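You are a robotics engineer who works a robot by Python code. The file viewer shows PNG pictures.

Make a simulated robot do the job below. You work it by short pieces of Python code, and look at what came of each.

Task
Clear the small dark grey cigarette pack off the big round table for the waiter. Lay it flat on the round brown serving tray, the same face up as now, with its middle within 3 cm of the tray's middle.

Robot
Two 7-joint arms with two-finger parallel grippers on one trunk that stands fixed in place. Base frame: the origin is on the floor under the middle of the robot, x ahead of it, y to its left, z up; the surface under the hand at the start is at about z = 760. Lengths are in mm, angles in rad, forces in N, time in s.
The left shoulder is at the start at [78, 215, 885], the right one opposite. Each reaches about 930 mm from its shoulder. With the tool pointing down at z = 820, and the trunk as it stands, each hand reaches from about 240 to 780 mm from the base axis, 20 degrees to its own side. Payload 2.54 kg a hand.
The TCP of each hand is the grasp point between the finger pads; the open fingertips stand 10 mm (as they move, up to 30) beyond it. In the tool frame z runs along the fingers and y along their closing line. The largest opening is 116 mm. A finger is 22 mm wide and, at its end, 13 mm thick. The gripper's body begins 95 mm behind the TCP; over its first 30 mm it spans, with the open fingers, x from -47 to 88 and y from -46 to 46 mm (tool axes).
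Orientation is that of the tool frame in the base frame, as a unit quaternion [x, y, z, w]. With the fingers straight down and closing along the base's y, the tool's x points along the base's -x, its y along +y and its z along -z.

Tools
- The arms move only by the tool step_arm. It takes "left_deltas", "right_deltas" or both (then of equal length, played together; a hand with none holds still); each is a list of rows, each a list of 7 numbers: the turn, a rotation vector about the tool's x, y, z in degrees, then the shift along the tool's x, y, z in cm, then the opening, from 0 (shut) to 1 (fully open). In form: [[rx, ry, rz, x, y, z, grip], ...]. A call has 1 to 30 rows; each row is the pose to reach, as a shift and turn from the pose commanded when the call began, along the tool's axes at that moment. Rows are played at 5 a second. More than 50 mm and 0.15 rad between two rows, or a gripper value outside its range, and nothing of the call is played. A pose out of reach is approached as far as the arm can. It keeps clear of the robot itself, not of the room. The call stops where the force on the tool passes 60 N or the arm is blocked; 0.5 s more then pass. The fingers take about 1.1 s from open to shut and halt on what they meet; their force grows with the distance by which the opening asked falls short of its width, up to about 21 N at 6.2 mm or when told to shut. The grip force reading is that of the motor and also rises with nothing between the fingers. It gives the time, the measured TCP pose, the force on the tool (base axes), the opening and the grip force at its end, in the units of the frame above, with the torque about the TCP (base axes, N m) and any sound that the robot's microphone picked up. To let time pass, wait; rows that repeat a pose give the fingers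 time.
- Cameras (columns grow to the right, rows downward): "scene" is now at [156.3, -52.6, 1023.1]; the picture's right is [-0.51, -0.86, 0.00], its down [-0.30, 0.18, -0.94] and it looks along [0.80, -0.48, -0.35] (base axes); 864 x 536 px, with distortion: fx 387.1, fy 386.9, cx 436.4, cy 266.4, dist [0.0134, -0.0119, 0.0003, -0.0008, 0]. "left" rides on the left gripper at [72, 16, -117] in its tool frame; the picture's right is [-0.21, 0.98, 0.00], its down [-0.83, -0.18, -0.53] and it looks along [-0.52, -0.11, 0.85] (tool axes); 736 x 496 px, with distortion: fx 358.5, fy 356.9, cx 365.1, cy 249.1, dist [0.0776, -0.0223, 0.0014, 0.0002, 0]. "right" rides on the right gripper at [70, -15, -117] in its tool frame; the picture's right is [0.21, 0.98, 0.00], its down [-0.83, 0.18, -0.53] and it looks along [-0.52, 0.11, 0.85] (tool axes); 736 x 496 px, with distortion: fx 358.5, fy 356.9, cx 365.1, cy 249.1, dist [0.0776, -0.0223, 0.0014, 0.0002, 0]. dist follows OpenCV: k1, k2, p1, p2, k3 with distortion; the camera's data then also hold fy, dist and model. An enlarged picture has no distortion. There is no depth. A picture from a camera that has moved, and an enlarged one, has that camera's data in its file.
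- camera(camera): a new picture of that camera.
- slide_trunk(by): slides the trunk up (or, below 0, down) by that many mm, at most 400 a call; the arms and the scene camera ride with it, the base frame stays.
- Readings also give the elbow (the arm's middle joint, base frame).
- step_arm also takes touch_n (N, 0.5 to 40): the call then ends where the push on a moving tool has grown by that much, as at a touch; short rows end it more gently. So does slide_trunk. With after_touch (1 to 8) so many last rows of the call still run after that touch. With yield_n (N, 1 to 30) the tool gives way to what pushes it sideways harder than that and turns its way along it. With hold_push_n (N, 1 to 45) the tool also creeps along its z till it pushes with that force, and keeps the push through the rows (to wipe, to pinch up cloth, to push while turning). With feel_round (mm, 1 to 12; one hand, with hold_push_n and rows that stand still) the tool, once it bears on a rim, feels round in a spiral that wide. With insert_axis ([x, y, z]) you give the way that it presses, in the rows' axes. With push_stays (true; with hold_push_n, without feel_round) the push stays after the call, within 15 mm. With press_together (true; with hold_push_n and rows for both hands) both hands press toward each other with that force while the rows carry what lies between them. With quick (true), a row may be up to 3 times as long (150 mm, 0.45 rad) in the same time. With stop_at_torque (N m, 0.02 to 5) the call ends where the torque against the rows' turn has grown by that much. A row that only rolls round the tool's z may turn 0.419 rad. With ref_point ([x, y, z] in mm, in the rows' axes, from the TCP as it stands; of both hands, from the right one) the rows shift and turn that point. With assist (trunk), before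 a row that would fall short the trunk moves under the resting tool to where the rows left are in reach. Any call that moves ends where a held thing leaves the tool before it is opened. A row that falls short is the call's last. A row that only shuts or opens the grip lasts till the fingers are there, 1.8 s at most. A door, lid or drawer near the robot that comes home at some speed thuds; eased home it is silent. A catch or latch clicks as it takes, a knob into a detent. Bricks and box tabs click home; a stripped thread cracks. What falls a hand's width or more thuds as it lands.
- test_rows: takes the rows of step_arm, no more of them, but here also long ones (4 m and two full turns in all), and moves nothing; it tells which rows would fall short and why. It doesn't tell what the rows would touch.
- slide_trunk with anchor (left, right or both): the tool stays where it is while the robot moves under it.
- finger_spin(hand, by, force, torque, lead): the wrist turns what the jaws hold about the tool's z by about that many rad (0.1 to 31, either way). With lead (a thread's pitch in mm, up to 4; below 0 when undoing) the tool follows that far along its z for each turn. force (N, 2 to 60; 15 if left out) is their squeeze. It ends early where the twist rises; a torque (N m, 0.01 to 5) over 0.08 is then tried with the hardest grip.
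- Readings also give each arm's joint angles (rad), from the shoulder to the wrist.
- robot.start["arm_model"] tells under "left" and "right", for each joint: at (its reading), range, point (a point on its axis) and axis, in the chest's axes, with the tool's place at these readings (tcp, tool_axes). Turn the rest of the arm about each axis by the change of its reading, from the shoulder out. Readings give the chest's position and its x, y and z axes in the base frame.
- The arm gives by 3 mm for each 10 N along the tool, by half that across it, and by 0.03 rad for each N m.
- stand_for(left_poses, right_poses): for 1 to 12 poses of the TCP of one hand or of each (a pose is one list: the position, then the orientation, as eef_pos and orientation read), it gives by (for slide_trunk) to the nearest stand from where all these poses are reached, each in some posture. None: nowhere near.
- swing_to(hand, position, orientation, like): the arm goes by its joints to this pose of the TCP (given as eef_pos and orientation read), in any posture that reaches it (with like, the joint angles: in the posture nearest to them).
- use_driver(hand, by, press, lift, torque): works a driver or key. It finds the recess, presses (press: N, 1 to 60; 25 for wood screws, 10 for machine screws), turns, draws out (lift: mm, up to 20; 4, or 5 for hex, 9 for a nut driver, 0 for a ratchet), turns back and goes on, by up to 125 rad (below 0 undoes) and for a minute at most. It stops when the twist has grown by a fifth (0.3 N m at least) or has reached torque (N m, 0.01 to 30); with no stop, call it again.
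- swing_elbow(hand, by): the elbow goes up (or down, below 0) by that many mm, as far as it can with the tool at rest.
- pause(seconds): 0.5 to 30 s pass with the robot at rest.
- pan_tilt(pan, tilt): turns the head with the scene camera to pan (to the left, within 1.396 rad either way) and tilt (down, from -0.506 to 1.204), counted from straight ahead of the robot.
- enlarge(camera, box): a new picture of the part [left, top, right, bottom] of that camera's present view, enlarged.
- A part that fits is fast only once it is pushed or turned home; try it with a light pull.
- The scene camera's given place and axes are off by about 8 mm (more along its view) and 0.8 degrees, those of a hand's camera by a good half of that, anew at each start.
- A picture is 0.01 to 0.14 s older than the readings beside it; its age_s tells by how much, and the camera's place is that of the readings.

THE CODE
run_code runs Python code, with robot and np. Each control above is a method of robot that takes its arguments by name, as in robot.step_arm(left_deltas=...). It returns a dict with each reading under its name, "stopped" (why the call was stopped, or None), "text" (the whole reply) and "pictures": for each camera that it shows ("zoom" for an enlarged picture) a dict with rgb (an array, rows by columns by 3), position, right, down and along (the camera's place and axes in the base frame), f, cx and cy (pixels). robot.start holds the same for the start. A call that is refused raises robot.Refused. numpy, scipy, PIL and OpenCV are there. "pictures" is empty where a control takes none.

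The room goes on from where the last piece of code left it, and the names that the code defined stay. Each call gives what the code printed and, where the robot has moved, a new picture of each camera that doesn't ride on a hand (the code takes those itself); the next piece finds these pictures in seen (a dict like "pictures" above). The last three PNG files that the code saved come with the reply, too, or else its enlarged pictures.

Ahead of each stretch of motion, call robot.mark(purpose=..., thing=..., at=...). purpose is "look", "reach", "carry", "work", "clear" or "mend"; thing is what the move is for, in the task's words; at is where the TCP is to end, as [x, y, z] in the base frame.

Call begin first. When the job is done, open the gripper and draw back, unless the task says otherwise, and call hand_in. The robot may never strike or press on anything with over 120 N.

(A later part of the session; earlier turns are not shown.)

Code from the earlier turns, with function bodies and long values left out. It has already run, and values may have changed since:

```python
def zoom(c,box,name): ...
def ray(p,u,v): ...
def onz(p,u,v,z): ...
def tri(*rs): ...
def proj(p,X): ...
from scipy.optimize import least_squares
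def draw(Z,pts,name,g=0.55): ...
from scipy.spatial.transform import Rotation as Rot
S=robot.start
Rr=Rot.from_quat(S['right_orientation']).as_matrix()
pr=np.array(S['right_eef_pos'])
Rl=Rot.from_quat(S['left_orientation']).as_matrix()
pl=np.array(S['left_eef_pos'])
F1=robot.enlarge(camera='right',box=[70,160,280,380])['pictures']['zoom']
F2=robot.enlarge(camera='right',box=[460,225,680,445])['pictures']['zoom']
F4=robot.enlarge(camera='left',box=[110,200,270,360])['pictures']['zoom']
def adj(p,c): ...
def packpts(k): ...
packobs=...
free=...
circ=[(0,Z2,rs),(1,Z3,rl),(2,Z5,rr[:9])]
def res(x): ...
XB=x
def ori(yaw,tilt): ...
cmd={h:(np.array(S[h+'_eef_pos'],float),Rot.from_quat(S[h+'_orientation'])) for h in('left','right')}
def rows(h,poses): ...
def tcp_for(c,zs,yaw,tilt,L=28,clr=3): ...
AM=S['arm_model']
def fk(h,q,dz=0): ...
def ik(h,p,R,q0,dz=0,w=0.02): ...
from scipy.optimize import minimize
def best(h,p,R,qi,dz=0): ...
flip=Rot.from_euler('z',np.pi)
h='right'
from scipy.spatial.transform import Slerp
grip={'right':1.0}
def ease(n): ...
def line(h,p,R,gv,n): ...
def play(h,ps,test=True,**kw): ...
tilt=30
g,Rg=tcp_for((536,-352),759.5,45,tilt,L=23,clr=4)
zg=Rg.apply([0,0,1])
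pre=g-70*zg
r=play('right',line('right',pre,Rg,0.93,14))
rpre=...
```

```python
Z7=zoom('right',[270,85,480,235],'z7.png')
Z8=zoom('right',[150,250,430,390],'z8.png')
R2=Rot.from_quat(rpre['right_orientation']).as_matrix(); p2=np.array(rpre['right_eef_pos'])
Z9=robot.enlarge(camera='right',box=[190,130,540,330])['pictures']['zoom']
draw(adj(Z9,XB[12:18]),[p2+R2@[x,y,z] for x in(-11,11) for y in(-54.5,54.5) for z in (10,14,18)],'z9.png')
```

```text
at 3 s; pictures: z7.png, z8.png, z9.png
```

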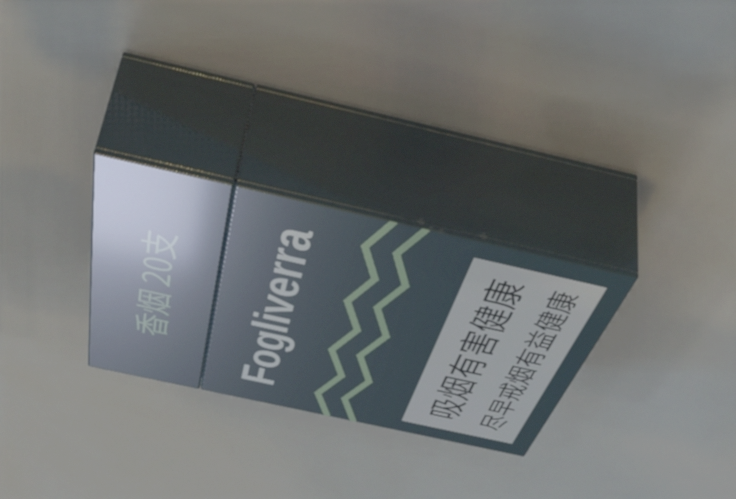

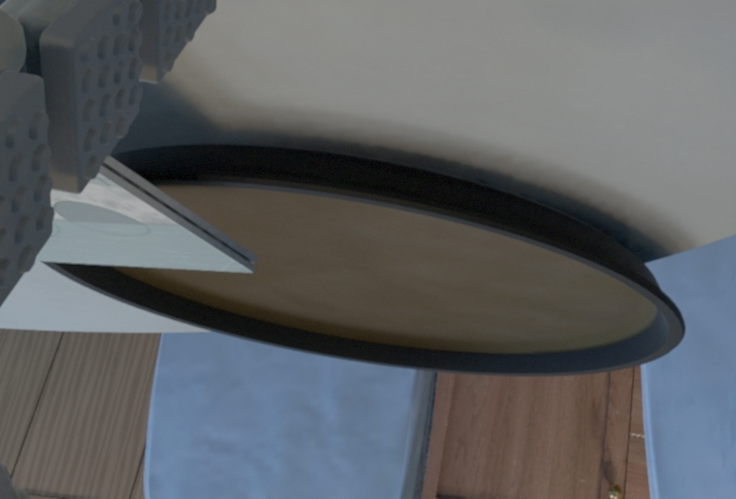

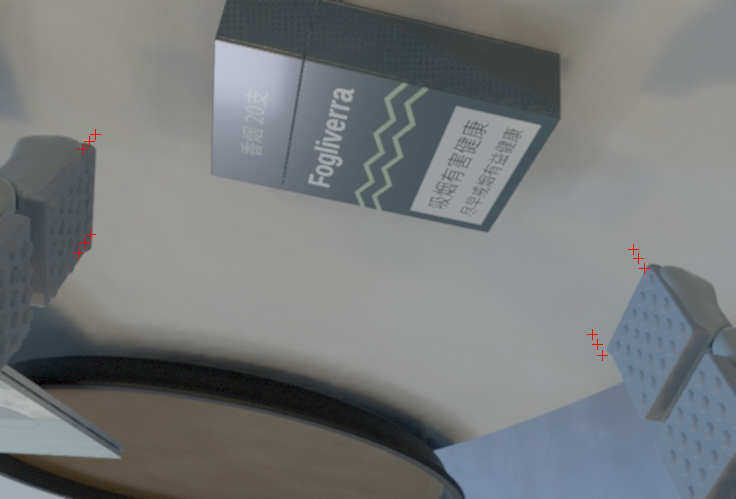

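```python
for Z,p,R in((F1,pr,Rr),(Z9,p2,R2)):
    print(R.T@(Z['position']-p), R.T@Z['along']*100, R.T@Z['right']*100)
print('left',Rl.T@(F4['position']-pl))
packobs+=[(2,Z7,0,(88,365)),(2,Z7,1,(94,151)),(2,Z7,2,(638,277)),(2,Z7,3,(524,456)),(2,Z7,5,(123,52)),(2,Z7,6,(637,176))]
free[0].append((2,Z8,(254,273)))
circ.append((2,Z8,[(46,263),(100,296),(200,329),(300,350),(420,368),(520,375),(600,372),(660,358),(685,328)]))
f=least_squares(res,XB,x_scale='jac'); x=f.x
sd=np.sqrt(np.diag(np.linalg.inv(f.jac.T@f.jac)))
np.set_printoptions(precision=3,suppress=True)
print(f.cost,len(f.fun)); print(x[:18].reshape(3,6)); print('pack',x[18:25],sd[18:25]); print('tray',x[25:29],sd[25:29]); print(x[29:32])
XC=x
def tipfit(Z,R,obs,ref):
    Za=adj(Z,XC[12:18]); out=[]
    for xx,uv in obs:
        o,d=ray(Za,*uv); o=R.T@(o-Z['position'])+ref; d=R.T@d
        out.append(o+d*(xx-o[0])/d[0])
    return np.array(out)
ref=Rr.T@(F1['position']-pr)
print(tipfit(F1,Rr,[(11,(470,48)),(-11,(468,162))],ref),tipfit(F2,Rr,[(11,(241,37)),(-11,(190,134))],ref))
print(tipfit(Z9,R2,[(11,(96,141)),(-11,(92,247)),(11,(650,263)),(-11,(607,349))],ref))
print('pack in tool',(np.array(packpts(XC[18:25]))-Z9['position'])@R2+ref)
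print('err',(Rg.inv()*Rot.from_matrix(R2)).as_rotvec(degrees=True),Rg.inv().apply(p2-pre))
```

```text
[  70.33  -17.3  -118.37] [-52.17  11.55  84.53] [21.51 97.65 -0.07]
[  70.56  -15.83 -118.94] [-52.16  11.75  84.51] [21.67 97.63 -0.21]
left [  70.33   16.07 -115.89]
18.8784561905535 152
[[ 0.131 -7.846 -6.769  0.005 -0.005 -0.   ]
 [-2.062  5.214  4.675 -0.007  0.001 -0.004]
 [-0.242 -1.692 -3.058  0.005  0.007 -0.012]]
pack [ 535.374 -352.16   759.831   -0.786   87.344   55.504   22.409] [0.444 0.646 0.709 0.003 0.344 0.242 0.236]
tray [853.74  -90.733 783.738 189.3  ] [1.508 1.428 1.239 0.807]
[ 801.    -207.137  805.476]
[[ 11.    -58.868  11.483]
 [-11.    -58.321  10.539]] [[ 11.     58.704  11.399]
 [-11.     57.597   9.774]]
[[ 11.    -55.237  15.417]
 [-11.    -54.552  13.841]
 [ 11.     55.138  13.878]
 [-11.     54.997  13.709]]
pack in tool [[-28.155 -42.684  94.129]
 [ 20.031 -42.865  66.581]
 [ 20.39   44.479  66.635]
 [-27.796  44.66   94.183]
 [-17.033 -42.742 113.583]
 [ 31.153 -42.922  86.035]
 [ 31.512  44.421  86.09 ]
 [-16.674  44.602 113.637]]
err [-0.022  0.244  0.259] [ 0.22  -2.051 -0.311]
at 3 s; pictures: none, as the robot has not moved
```

```python
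g2=pre+Rg.apply([0,0.9,70.3])
robot.mark(purpose='reach',thing='cigarette pack',at=[float(v) for v in g2])
r=play('right',line('right',g2,Rg,0.93,8))
if r and r['stopped'] is None and np.linalg.norm(r['right_ft_force'])<4:
    r=play('right',[(g2,Rg,0.70)],test=False); rg=r
Q=robot.camera(camera='right')['pictures']['right']; Qg=Q
draw(adj(Q,XC[12:18]),packpts(XC[18:25]),'a.png',0.7)
Zs=zoom('scene',[420,250,580,360],'b.png')
```

```text
t: 5.3
left_eef_pos: [401.3, 65.5, 966.9]
left_orientation: [-0.001, 1.0, -0.001, -0.001]
left_ft_force: [0.4, 0.8, 0.2]
left_wrist_torque: [-0.02, 0.01, 0.02]
left_gripper_width: 116.1
left_gripper_force: 0.1
left_joint angles: [2.084, 0.494, -1.241, 1.735, -0.974, 2.009, -1.684]
left_elbow: [350.1, 365.9, 1045.2]
right_eef_pos: [530.4, -355.7, 789.5]
right_orientation: [-0.368, 0.894, 0.099, 0.237]
right_ft_force: [-0.2, -0.1, 0.7]
right_wrist_torque: [0.01, 0.04, 0.02]
right_gripper_width: 109.0
right_gripper_force: 0.2
right_joint angles: [2.276, -0.286, 2.037, 1.857, 1.4, 1.497, 0.969]
right_elbow: [346.0, -133.7, 1098.6]
right joints allow a turn about the tool's z of: [1.92, -4.189]
trunk travel left (down, up): [-122.0, 167.0]
chest position: [48.6, 0.1, 886.2]
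chest axes: [[1.0, 0.0, 0.0001], [0.0, 1.0, 0.0], [-0.0001, 0.0, 1.0]]
head pan, tilt: [-0.538, 0.363]
t: 6.7
left_eef_pos: [401.3, 65.5, 966.9]
left_orientation: [0.0, 1.0, -0.001, -0.001]
left_ft_force: [-0.4, 1.1, 0.1]
left_mean force: [0.16, -0.17, -0.11]
left_wrist_torque: [-0.02, 0.02, 0.02]
left_gripper_width: 116.1
left_gripper_force: 0.0
left_joint angles: [2.084, 0.494, -1.241, 1.735, -0.974, 2.009, -1.684]
left_elbow: [350.1, 365.9, 1045.2]
right_eef_pos: [530.3, -355.8, 789.8]
right_orientation: [-0.368, 0.894, 0.098, 0.238]
right_ft_force: [0.2, 0.5, 0.1]
right_mean force: [0.16, -0.02, 0.3]
right_wrist_torque: [-0.03, -0.03, -0.03]
right_gripper_width: 87.9
right_gripper_force: 20.1
right_joint angles: [2.276, -0.286, 2.037, 1.859, 1.4, 1.497, 0.967]
right_elbow: [340.9, -133.8, 1101.5]
right joints allow a turn about the tool's z of: [1.92, -4.189]
trunk travel left (down, up): [-122.0, 167.0]
chest position: [48.7, 0.1, 886.2]
chest axes: [[1.0, 0.0, 0.0], [0.0, 1.0, 0.0], [0.0, 0.0, 1.0]]
head pan, tilt: [-0.538, 0.363]
at 7 s; pictures: scene, a.png, b.png
```

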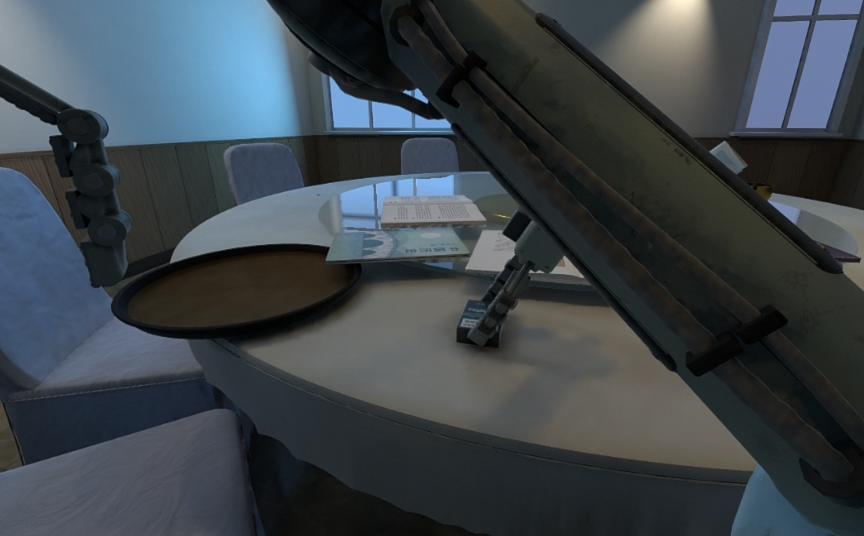

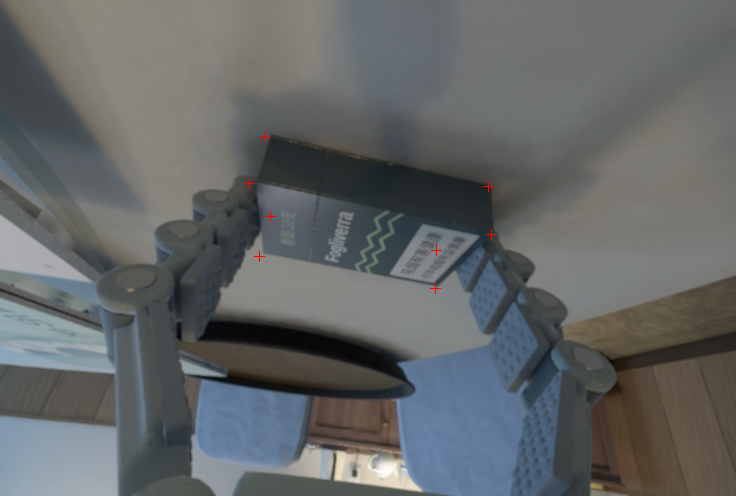

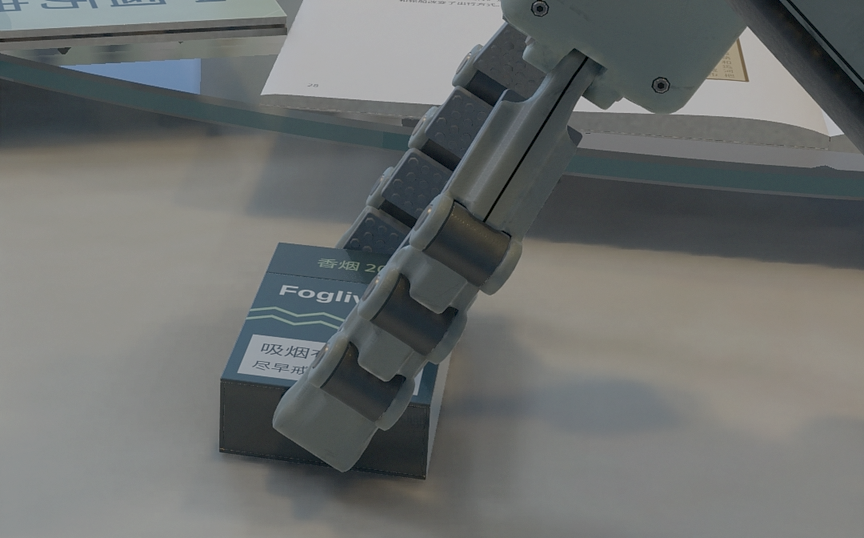

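```python
from scipy.interpolate import BSpline
def curve(h,ctrl,R,gv,n,rs=(0,1)):
    p0,R0=cmd[h]; c=np.vstack([p0]+list(ctrl)); k=2
    kn=np.r_[[0]*k,np.linspace(0,1,len(c)-k+1),[1]*k]
    X=BSpline(kn,c,k)(np.linspace(0,1,600)); d=np.r_[0,np.cumsum(np.linalg.norm(np.diff(X,axis=0),axis=1))]; d/=d[-1]
    sl=Slerp([0,1],Rot.concatenate([R0,R])); g0=grip[h]
    return [(np.array([np.interp(s,d,X[:,i]) for i in range(3)]),sl(float(np.clip((s-rs[0])/(rs[1]-rs[0]),0,1))),g0+(gv-g0)*s) for s in ease(n)]
Rt=ori(20,30); T=np.array([846.0,-94.8,g2[2]])
ps=curve('right',[g2+[0,0,85],np.array([670,-195,g2[2]+90]),T+[-12,-5,85],T+[0,0,35]],Rt,0.70,22,(0.1,0.85))
print(np.array([p for p,_,_ in ps]).round())
robot.mark(purpose='carry',thing='cigarette pack',at=[float(v) for v in T+[0,0,4]])
r=play('right',ps); rt=r
if r:
    Q=robot.camera(camera='right')['pictures']['right']; Qt=Q
    tc=XC[25:29]
    draw(adj(Q,XC[12:18]),[[tc[0]+tc[3]*np.cos(a),tc[1]+tc[3]*np.sin(a),tc[2]] for a in np.radians(np.arange(-70,111,15))]+[[tc[0],tc[1],764]],'a.png',0.7)
    Zt=zoom('scene',[100,190,400,370],'b.png')
```

```text
[[ 530. -357.  791.]
 [ 530. -357.  798.]
 [ 531. -355.  810.]
 [ 534. -352.  826.]
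 [ 541. -344.  844.]
 [ 554. -329.  860.]
 [ 570. -310.  870.]
 [ 590. -287.  875.]
 [ 611. -263.  877.]
 [ 635. -239.  877.]
 [ 660. -215.  877.]
 [ 686. -192.  877.]
 [ 713. -172.  877.]
 [ 741. -154.  876.]
 [ 767. -139.  875.]
 [ 791. -125.  871.]
 [ 811. -114.  865.]
 [ 827. -105.  855.]
 [ 837.  -99.  843.]
 [ 843.  -96.  833.]
 [ 845.  -95.  826.]
 [ 846.  -95.  824.]]
t: 10.0
left_eef_pos: [401.5, 65.6, 966.8]
left_orientation: [-0.001, 1.0, -0.001, -0.001]
left_ft_force: [0.5, -0.3, 1.0]
left_wrist_torque: [0.02, 0.01, 0.0]
left_gripper_width: 116.1
left_gripper_force: 0.0
left_joint angles: [2.086, 0.492, -1.241, 1.733, -0.974, 2.011, -1.686]
left_elbow: [350.1, 365.9, 1045.2]
right_eef_pos: [711.5, -168.8, 876.5]
right_orientation: [-0.226, 0.939, 0.062, 0.252]
right_ft_force: [-0.4, 0.4, -0.1]
right_wrist_torque: [-0.03, 0.0, 0.03]
right_gripper_width: 87.9
right_gripper_force: 20.4
right_joint angles: [2.464, -0.391, 2.557, 1.351, 1.115, 1.086, 2.077]
right_elbow: [297.5, -92.1, 1129.9]
right hand out of reach, approached as far as the arm can: row 14 (row 14: the arm would meet the robot's body; short by 33.0 mm and 0.035 rad)
right joints allow a turn about the tool's z of: [0.0, -5.061]
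trunk travel left (down, up): [-122.0, 167.0]
chest position: [48.4, 0.9, 885.8]
chest axes: [[1.0, 0.0001, -0.0002], [-0.0001, 1.0, 0.0], [0.0002, 0.0, 1.0]]
head pan, tilt: [-0.538, 0.363]
at 10 s; pictures: scene, a.png, b.png
```

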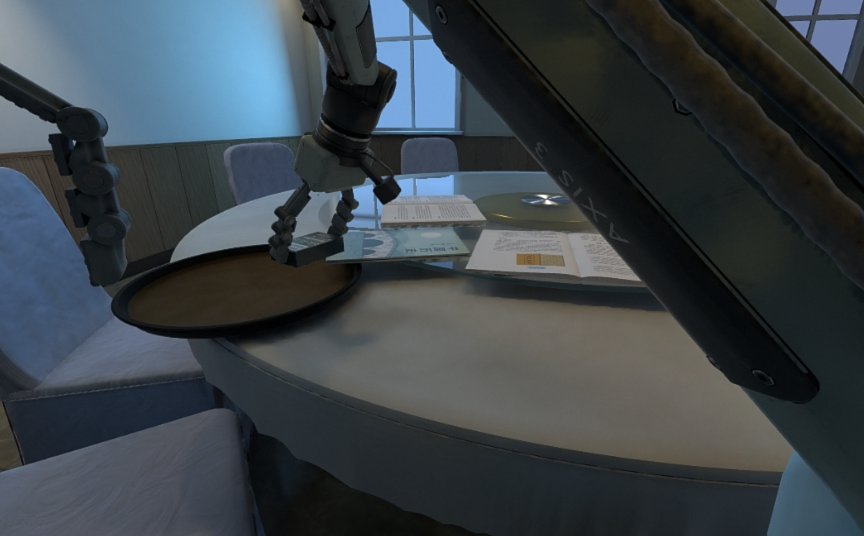

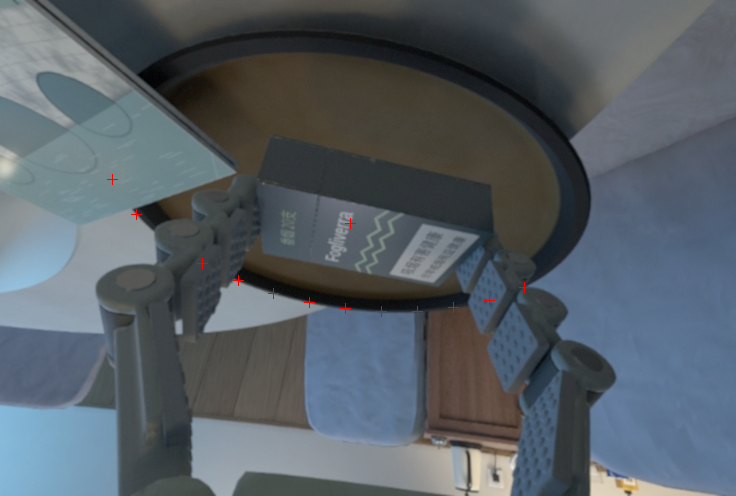

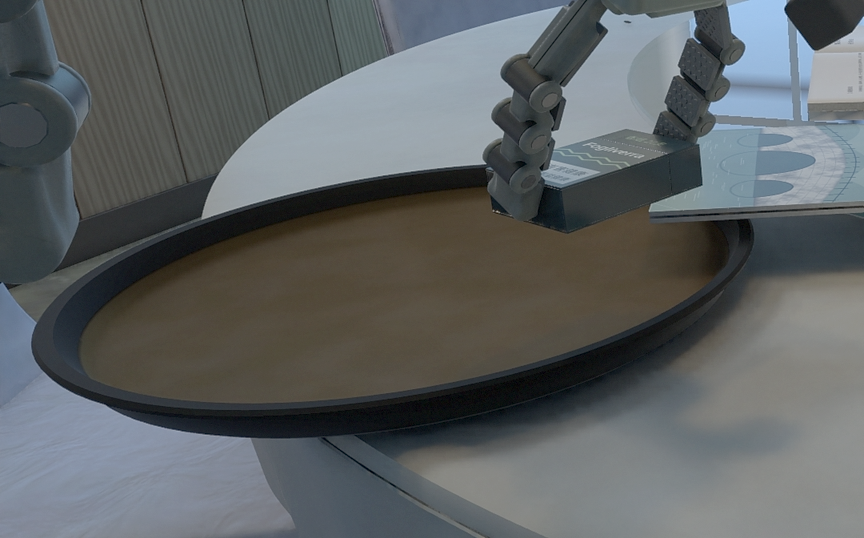

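```python
print(rt['stopped'], ps[12][0], ps[12][1].as_quat())
cmd['right']=(np.array(rt['right_eef_pos']),Rot.from_quat(rt['right_orientation']))
qn=np.array(rt['right_joint angles'])
print('fk',fk('right',qn)[0], 'cam-based',Qt['position']-cmd['right'][1].apply([70,-15,-117]))
p0=cmd['right'][0]
cands={}
for yt in (22,25,27,30):
    Rt=ori(yt,30); a=np.radians(yt)
    T=np.array([853.7-8.6*np.cos(a)+1.2*np.sin(a),-90.7-8.6*np.sin(a)-1.2*np.cos(a),g2[2]])
    pp=curve('right',[p0+[60,8,-2],T+[-12,-10,68],T+[0,0,30]],Rt,0.70,12)
    cands[yt]=(T,Rt,pp)
    print(yt,robot.test_rows(right_deltas=rows('right',pp+[(T,Rt,.7)]))['text'])
    q=qn; out=[]
    for p,R,_ in pp[::2]+[pp[-1],(T,Rt,0)]:
        q_,m=best('right',p,R,q)
        if q_ is not None: q=q_
        out.append((round(float(m),2),round(float(q[3]),2)))
    print(out)
```

```text
None [ 713.38  -172.132  877.07 ] [-0.225  0.939  0.06   0.252]
fk [ 711.158 -169.013  876.448] cam-based [ 711.012 -170.183  878.28 ]
22 every row is in reach
[(0.01, 1.34), (0.03, 1.23), (0.06, 1.03), (0.09, 0.79), (0.11, 0.59), (0.12, 0.52), (0.12, 0.52), (0.1, 0.59)]
25 every row is in reach
[(0.01, 1.34), (0.03, 1.23), (0.06, 1.03), (0.1, 0.77), (0.13, 0.57), (0.14, 0.49), (0.14, 0.49), (0.12, 0.56)]
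27 every row is in reach
[(0.01, 1.34), (0.03, 1.23), (0.07, 1.02), (0.1, 0.77), (0.14, 0.55), (0.15, 0.47), (0.15, 0.46), (0.13, 0.54)]
30 every row is in reach
[(0.01, 1.34), (0.03, 1.23), (0.07, 1.01), (0.11, 0.75), (0.15, 0.52), (0.17, 0.42), (0.17, 0.41), (0.14, 0.51)]
at 10 s; pictures: scene
```

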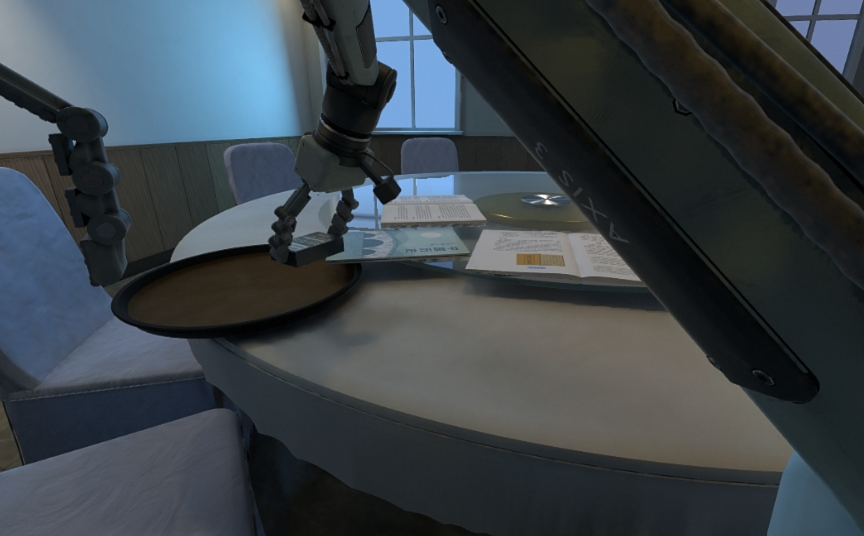

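```python
T,Rt,pp=cands[27]
robot.mark(purpose='carry',thing='cigarette pack',at=[float(v) for v in T+[0,0,4]])
pp=curve('right',[p0+[60,8,-2],T+[-12,-10,68],T+[0,0,24]],Rt,0.70,12)
r=play('right',pp); rt2=r
if r:
    Q=robot.camera(camera='right')['pictures']['right']; Qt2=Q
    draw(adj(Q,XC[12:18]),[[tc[0]+tc[3]*np.cos(a),tc[1]+tc[3]*np.sin(a),tc[2]] for a in np.radians(np.arange(-50,111,15))]+[[tc[0],tc[1],764]],'a.png',0.7)
    Zt=robot.enlarge(camera='scene',box=[100,190,400,370])['pictures']['zoom']
    draw(adj(Zt,XC[:6]),[[tc[0]+tc[3]*np.cos(a),tc[1]+tc[3]*np.sin(a),tc[2]] for a in np.radians(np.arange(0,360,15))]+[[tc[0],tc[1],764]],'b.png',0.65)
```

```text
t: 12.7
left_eef_pos: [401.4, 65.5, 966.9]
left_orientation: [-0.001, 1.0, -0.001, -0.001]
left_ft_force: [-0.6, 0.6, -0.6]
left_wrist_torque: [0.05, 0.04, 0.02]
left_gripper_width: 116.1
left_gripper_force: 0.1
left_joint angles: [2.086, 0.494, -1.241, 1.733, -0.974, 2.011, -1.686]
left_elbow: [350.1, 365.9, 1045.2]
right_eef_pos: [847.1, -98.5, 815.5]
right_orientation: [-0.226, 0.939, 0.062, 0.252]
right_ft_force: [0.2, 0.6, 0.2]
right_wrist_torque: [-0.01, 0.01, 0.04]
right_gripper_width: 87.9
right_gripper_force: 20.5
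right_joint angles: [1.915, -0.269, 2.264, 0.464, 1.196, 1.185, 2.527]
right_elbow: [403.3, -139.6, 991.5]
right joints allow a turn about the tool's z of: [0.349, -5.585]
trunk travel left (down, up): [-122.0, 167.0]
chest position: [48.3, 0.9, 885.9]
chest axes: [[1.0, 0.0, 0.0], [0.0, 1.0, 0.0], [0.0, 0.0, 1.0]]
head pan, tilt: [-0.538, 0.363]
at 13 s; pictures: scene, a.png, b.png
```

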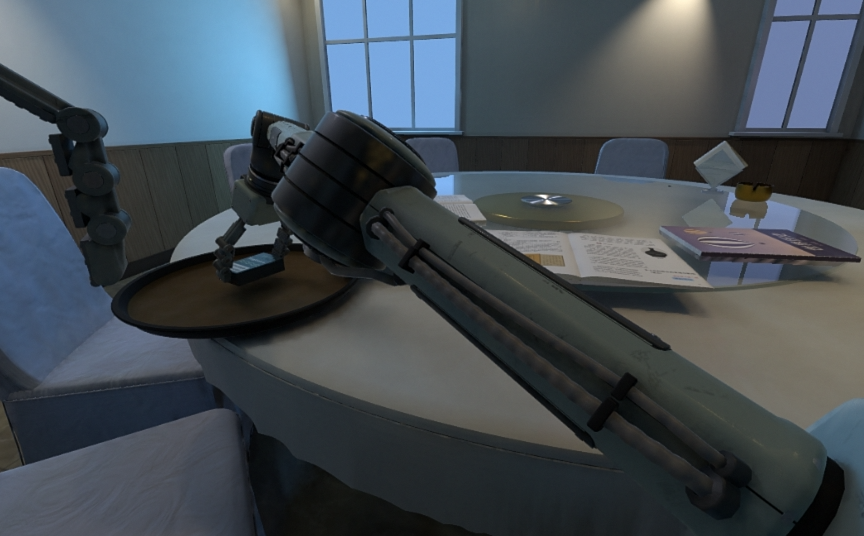

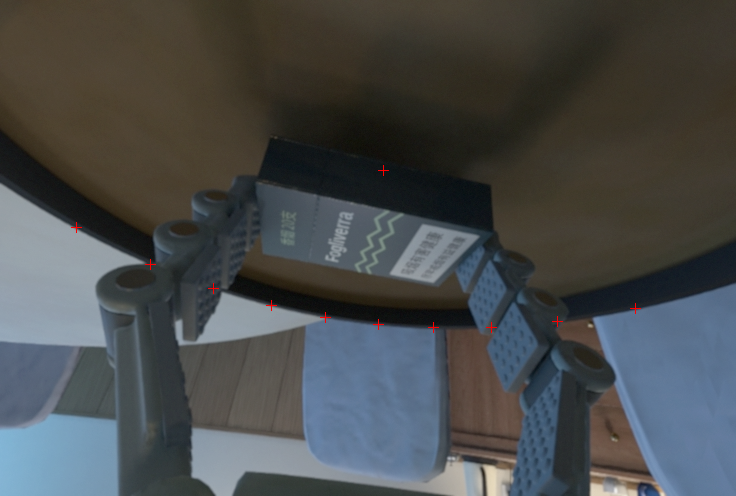

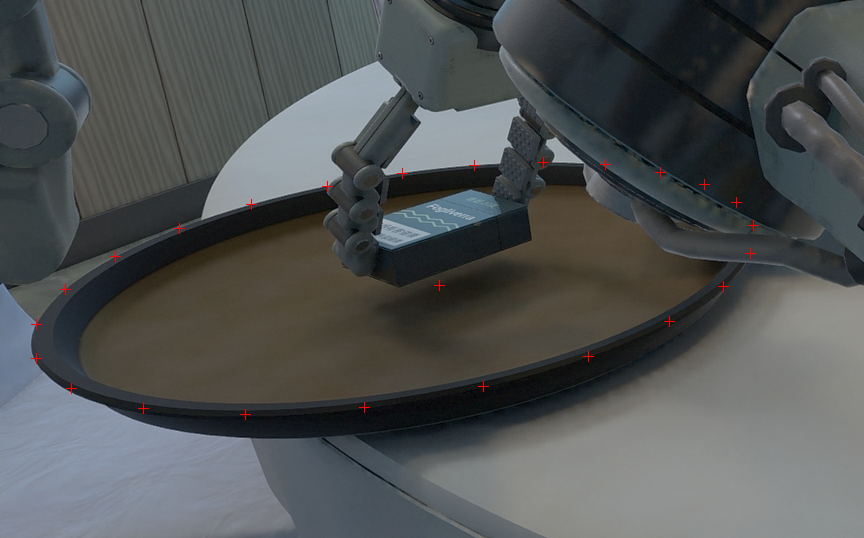

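```python
pc=cmd['right'][0]
ds=[3,7,11,14,16,17.5,19,20.2,21.4,22.6,23.8,25,26.2,27.4]
r=play('right',[(pc+[0,min(d/14,1)*1.5,-d],Rt,0.70) for d in ds],touch_n=2.0); rd=r
Qd=robot.camera(camera='right')['pictures']['right']; draw(Qd,[],'a.png',0.6)
Zd=zoom('scene',[200,230,320,310],'b.png')
```

```text
t: 15.7
left_eef_pos: [401.3, 65.5, 966.9]
left_orientation: [0.0, 1.0, -0.001, -0.001]
left_ft_force: [-0.5, 0.2, 0.7]
left_wrist_torque: [0.01, 0.03, -0.02]
left_gripper_width: 116.1
left_gripper_force: 0.1
left_joint angles: [2.086, 0.494, -1.241, 1.733, -0.974, 2.011, -1.686]
left_elbow: [350.1, 365.9, 1045.2]
right_eef_pos: [847.6, -98.3, 793.1]
right_orientation: [-0.224, 0.94, 0.061, 0.251]
right_ft_force: [0.1, -0.5, 0.1]
right_wrist_torque: [-0.01, -0.02, 0.0]
right_gripper_width: 87.9
right_gripper_force: 20.5
right_joint angles: [1.902, -0.293, 2.271, 0.524, 1.211, 1.143, 2.487]
right_elbow: [401.6, -128.0, 982.7]
right joints allow a turn about the tool's z of: [0.524, -5.411]
trunk travel left (down, up): [-122.0, 167.0]
chest position: [48.3, 0.9, 885.9]
chest axes: [[1.0, 0.0, 0.0001], [0.0, 1.0, 0.0], [-0.0001, 0.0, 1.0]]
head pan, tilt: [-0.538, 0.363]
stopped in row 12 (right hand): the force on the tool changed by as much as was asked; the commanded pose now lies on the row's line, as far along as the tool got
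at 16 s; pictures: scene, a.png, b.png
```

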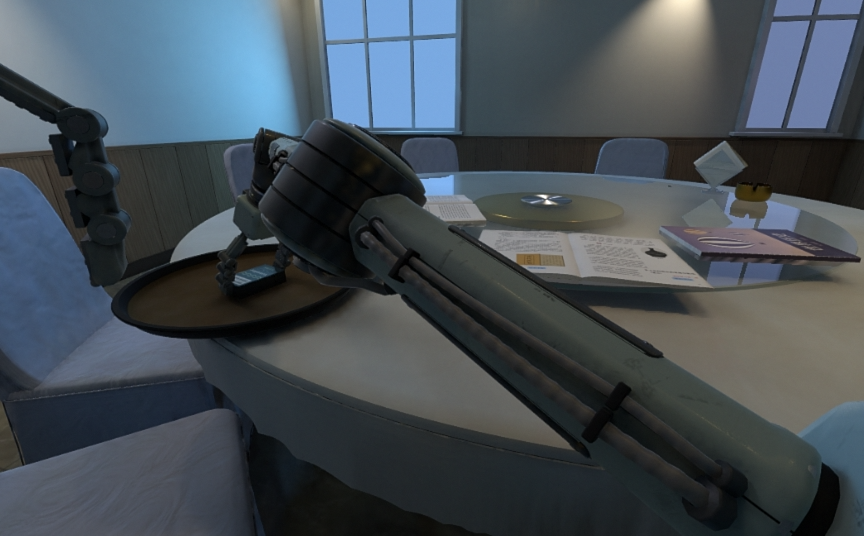

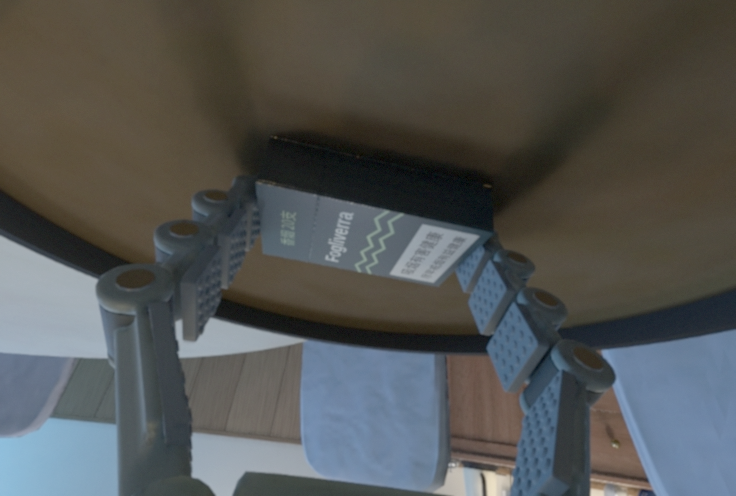

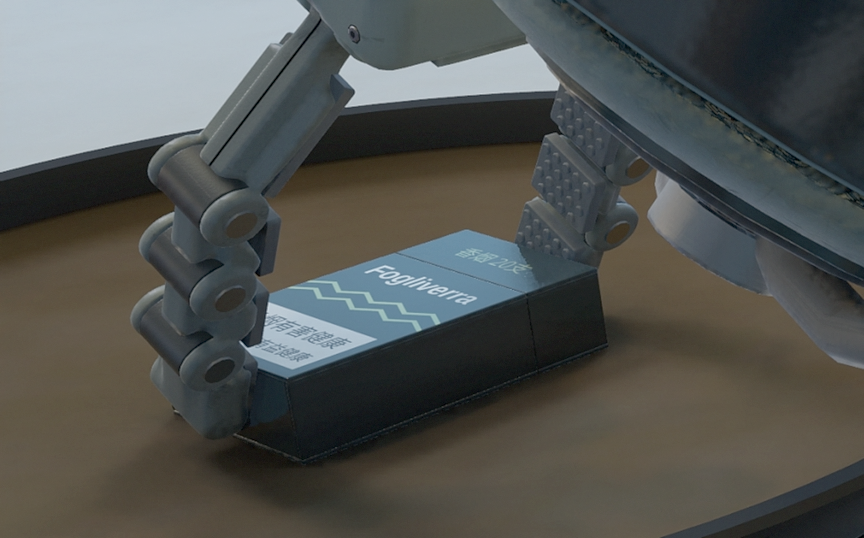

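```python
pc,Rc=cmd['right']; zt=Rc.apply([0,0,1])
end=np.array([755,-190,925.])
grip['right']=1.0
back=curve('right',[pc-70*zt+[0,0,10],end],Rc,1.0,11)
q=np.array(rd['right_joint angles']); ms=[]
for p,R,_ in back[::2]:
    q,m=best('right',p,R,q); ms.append(round(float(m),2))
tx=robot.test_rows(right_deltas=rows('right',back))['text']; print(ms,tx)
if min(ms)>0.06 and 'every row' in tx:
    robot.mark(purpose='clear',thing='cigarette pack',at=[float(v) for v in end])
    r=play('right',[(pc,Rc,1.0)]+back,test=False); re_=r
    Qe=robot.camera(camera='right')['pictures']['right']; draw(Qe,[],'a.png',0.65)
    Ze=zoom('scene',[100,210,400,370],'b.png')
    Zl=zoom('left',[170,320,480,496],'c.png')
```

```text
[0.13, 0.11, 0.1, 0.1, 0.11, 0.12] every row is in reach
t: 19.1
left_eef_pos: [401.4, 65.6, 966.9]
left_orientation: [-0.001, 1.0, -0.001, -0.001]
left_ft_force: [0.0, -0.2, 0.4]
left_wrist_torque: [-0.01, 0.0, -0.01]
left_gripper_width: 116.1
left_gripper_force: 0.1
left_joint angles: [2.086, 0.492, -1.241, 1.731, -0.974, 2.011, -1.686]
left_elbow: [350.1, 365.9, 1045.2]
right_eef_pos: [754.2, -191.1, 926.4]
right_orientation: [-0.225, 0.939, 0.062, 0.252]
right_ft_force: [-0.7, -0.3, -0.2]
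right_wrist_torque: [-0.01, -0.03, 0.02]
right_gripper_width: 116.0
right_gripper_force: 0.1
right_joint angles: [2.292, -0.344, 2.278, 1.016, 1.225, 1.314, 2.182]
right_elbow: [337.5, -111.1, 1096.5]
right joints allow a turn about the tool's z of: [0.698, -5.236]
trunk travel left (down, up): [-122.0, 167.0]
chest position: [48.3, 0.9, 885.6]
chest axes: [[1.0, 0.0, 0.0], [0.0, 1.0, -0.0001], [0.0, 0.0001, 1.0]]
head pan, tilt: [-0.538, 0.363]
at 19 s; pictures: scene, a.png, b.png, c.png
```

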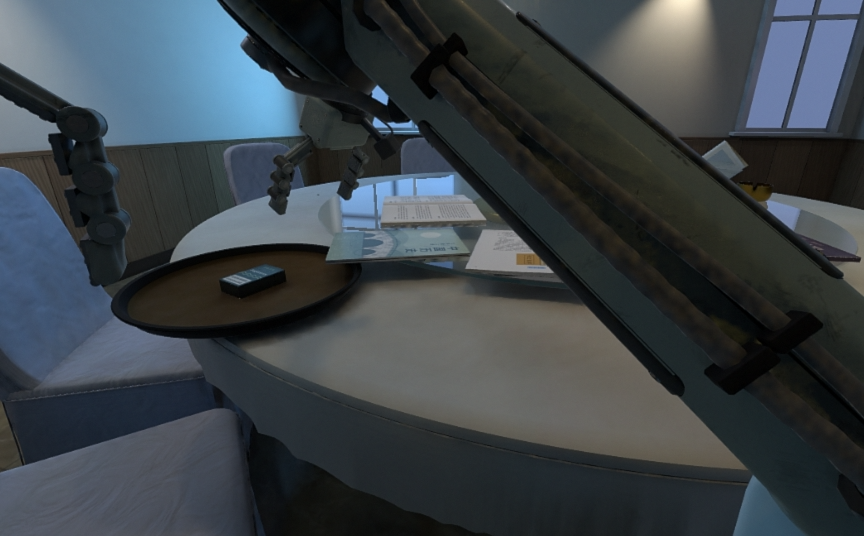

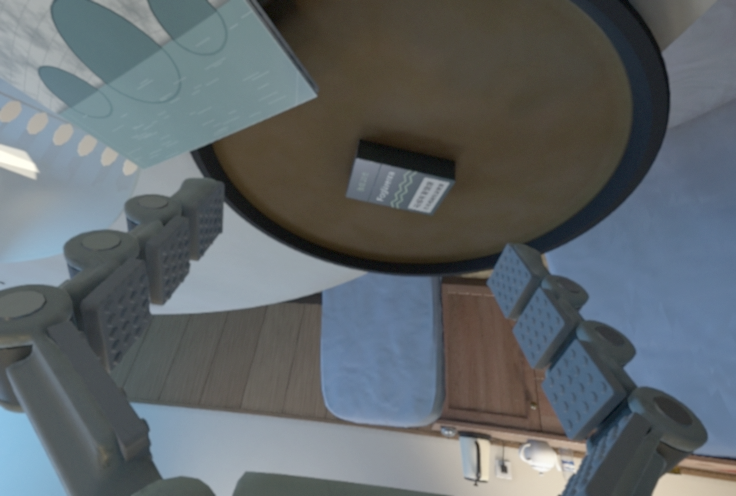

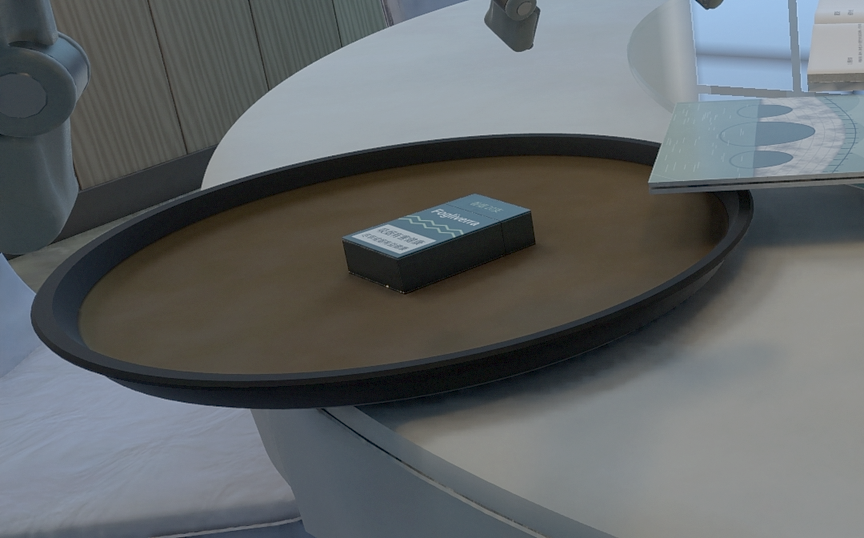

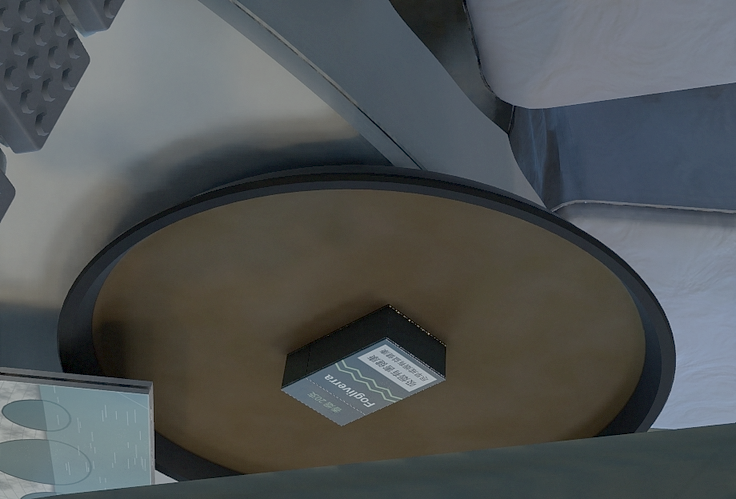

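```python
A=adj(Ze,XC[:6]);B=adj(Zl,XC[6:12]);D=adj(Qe,XC[12:18])
cs=[tri(ray(A,*a),ray(B,*b),ray(D,*d)) for a,b,d in zip([(474,194),(531,209),(397,259),(342,238)],[(342,427),(281,388),(387,337),(445,379)],[(346,197),(356,157),(455,181),(432,214)])]
for c in cs: print(c)
c=np.mean([c[0] for c in cs],0); print(c,tc,np.linalg.norm(c[:2]-tc[:2]))
X=np.array([onz(D,*q,tc[2]) for q in [(191,153),(260,231),(330,263),(410,276),(560,246),(630,197),(669,100),(650,30)]])
f=least_squares(lambda c:np.linalg.norm(X[:,:2]-c[:2],axis=1)-c[2],[850,-90,189]); print(f.x,np.linalg.norm(f.x[:2]-c[:2]))
```

```text
(array([ 897.848, -120.728,  786.522]), [2.0550056007186286, 1.7645338289172252, 0.6154869294873598])
(array([ 847.718, -146.391,  786.159]), [0.6761220683380812, 0.6088096080858904, 0.17074905239032567])
(array([809.646, -67.632, 785.02 ]), [1.3242035346342702, 0.8191944845821897, 1.131596272391973])
(array([857.931, -43.327, 785.747]), [1.4231283960413603, 1.357081698771378, 0.23612836259895453])
[853.286 -94.52  785.862] [853.74  -90.733 783.738 189.3  ] 3.8135946508585223
[855.684 -88.97  189.377] 6.045630175236718
at 19 s; pictures: none, as the robot has not moved
```

Request:
hand_in()

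```text
Handed in.
```

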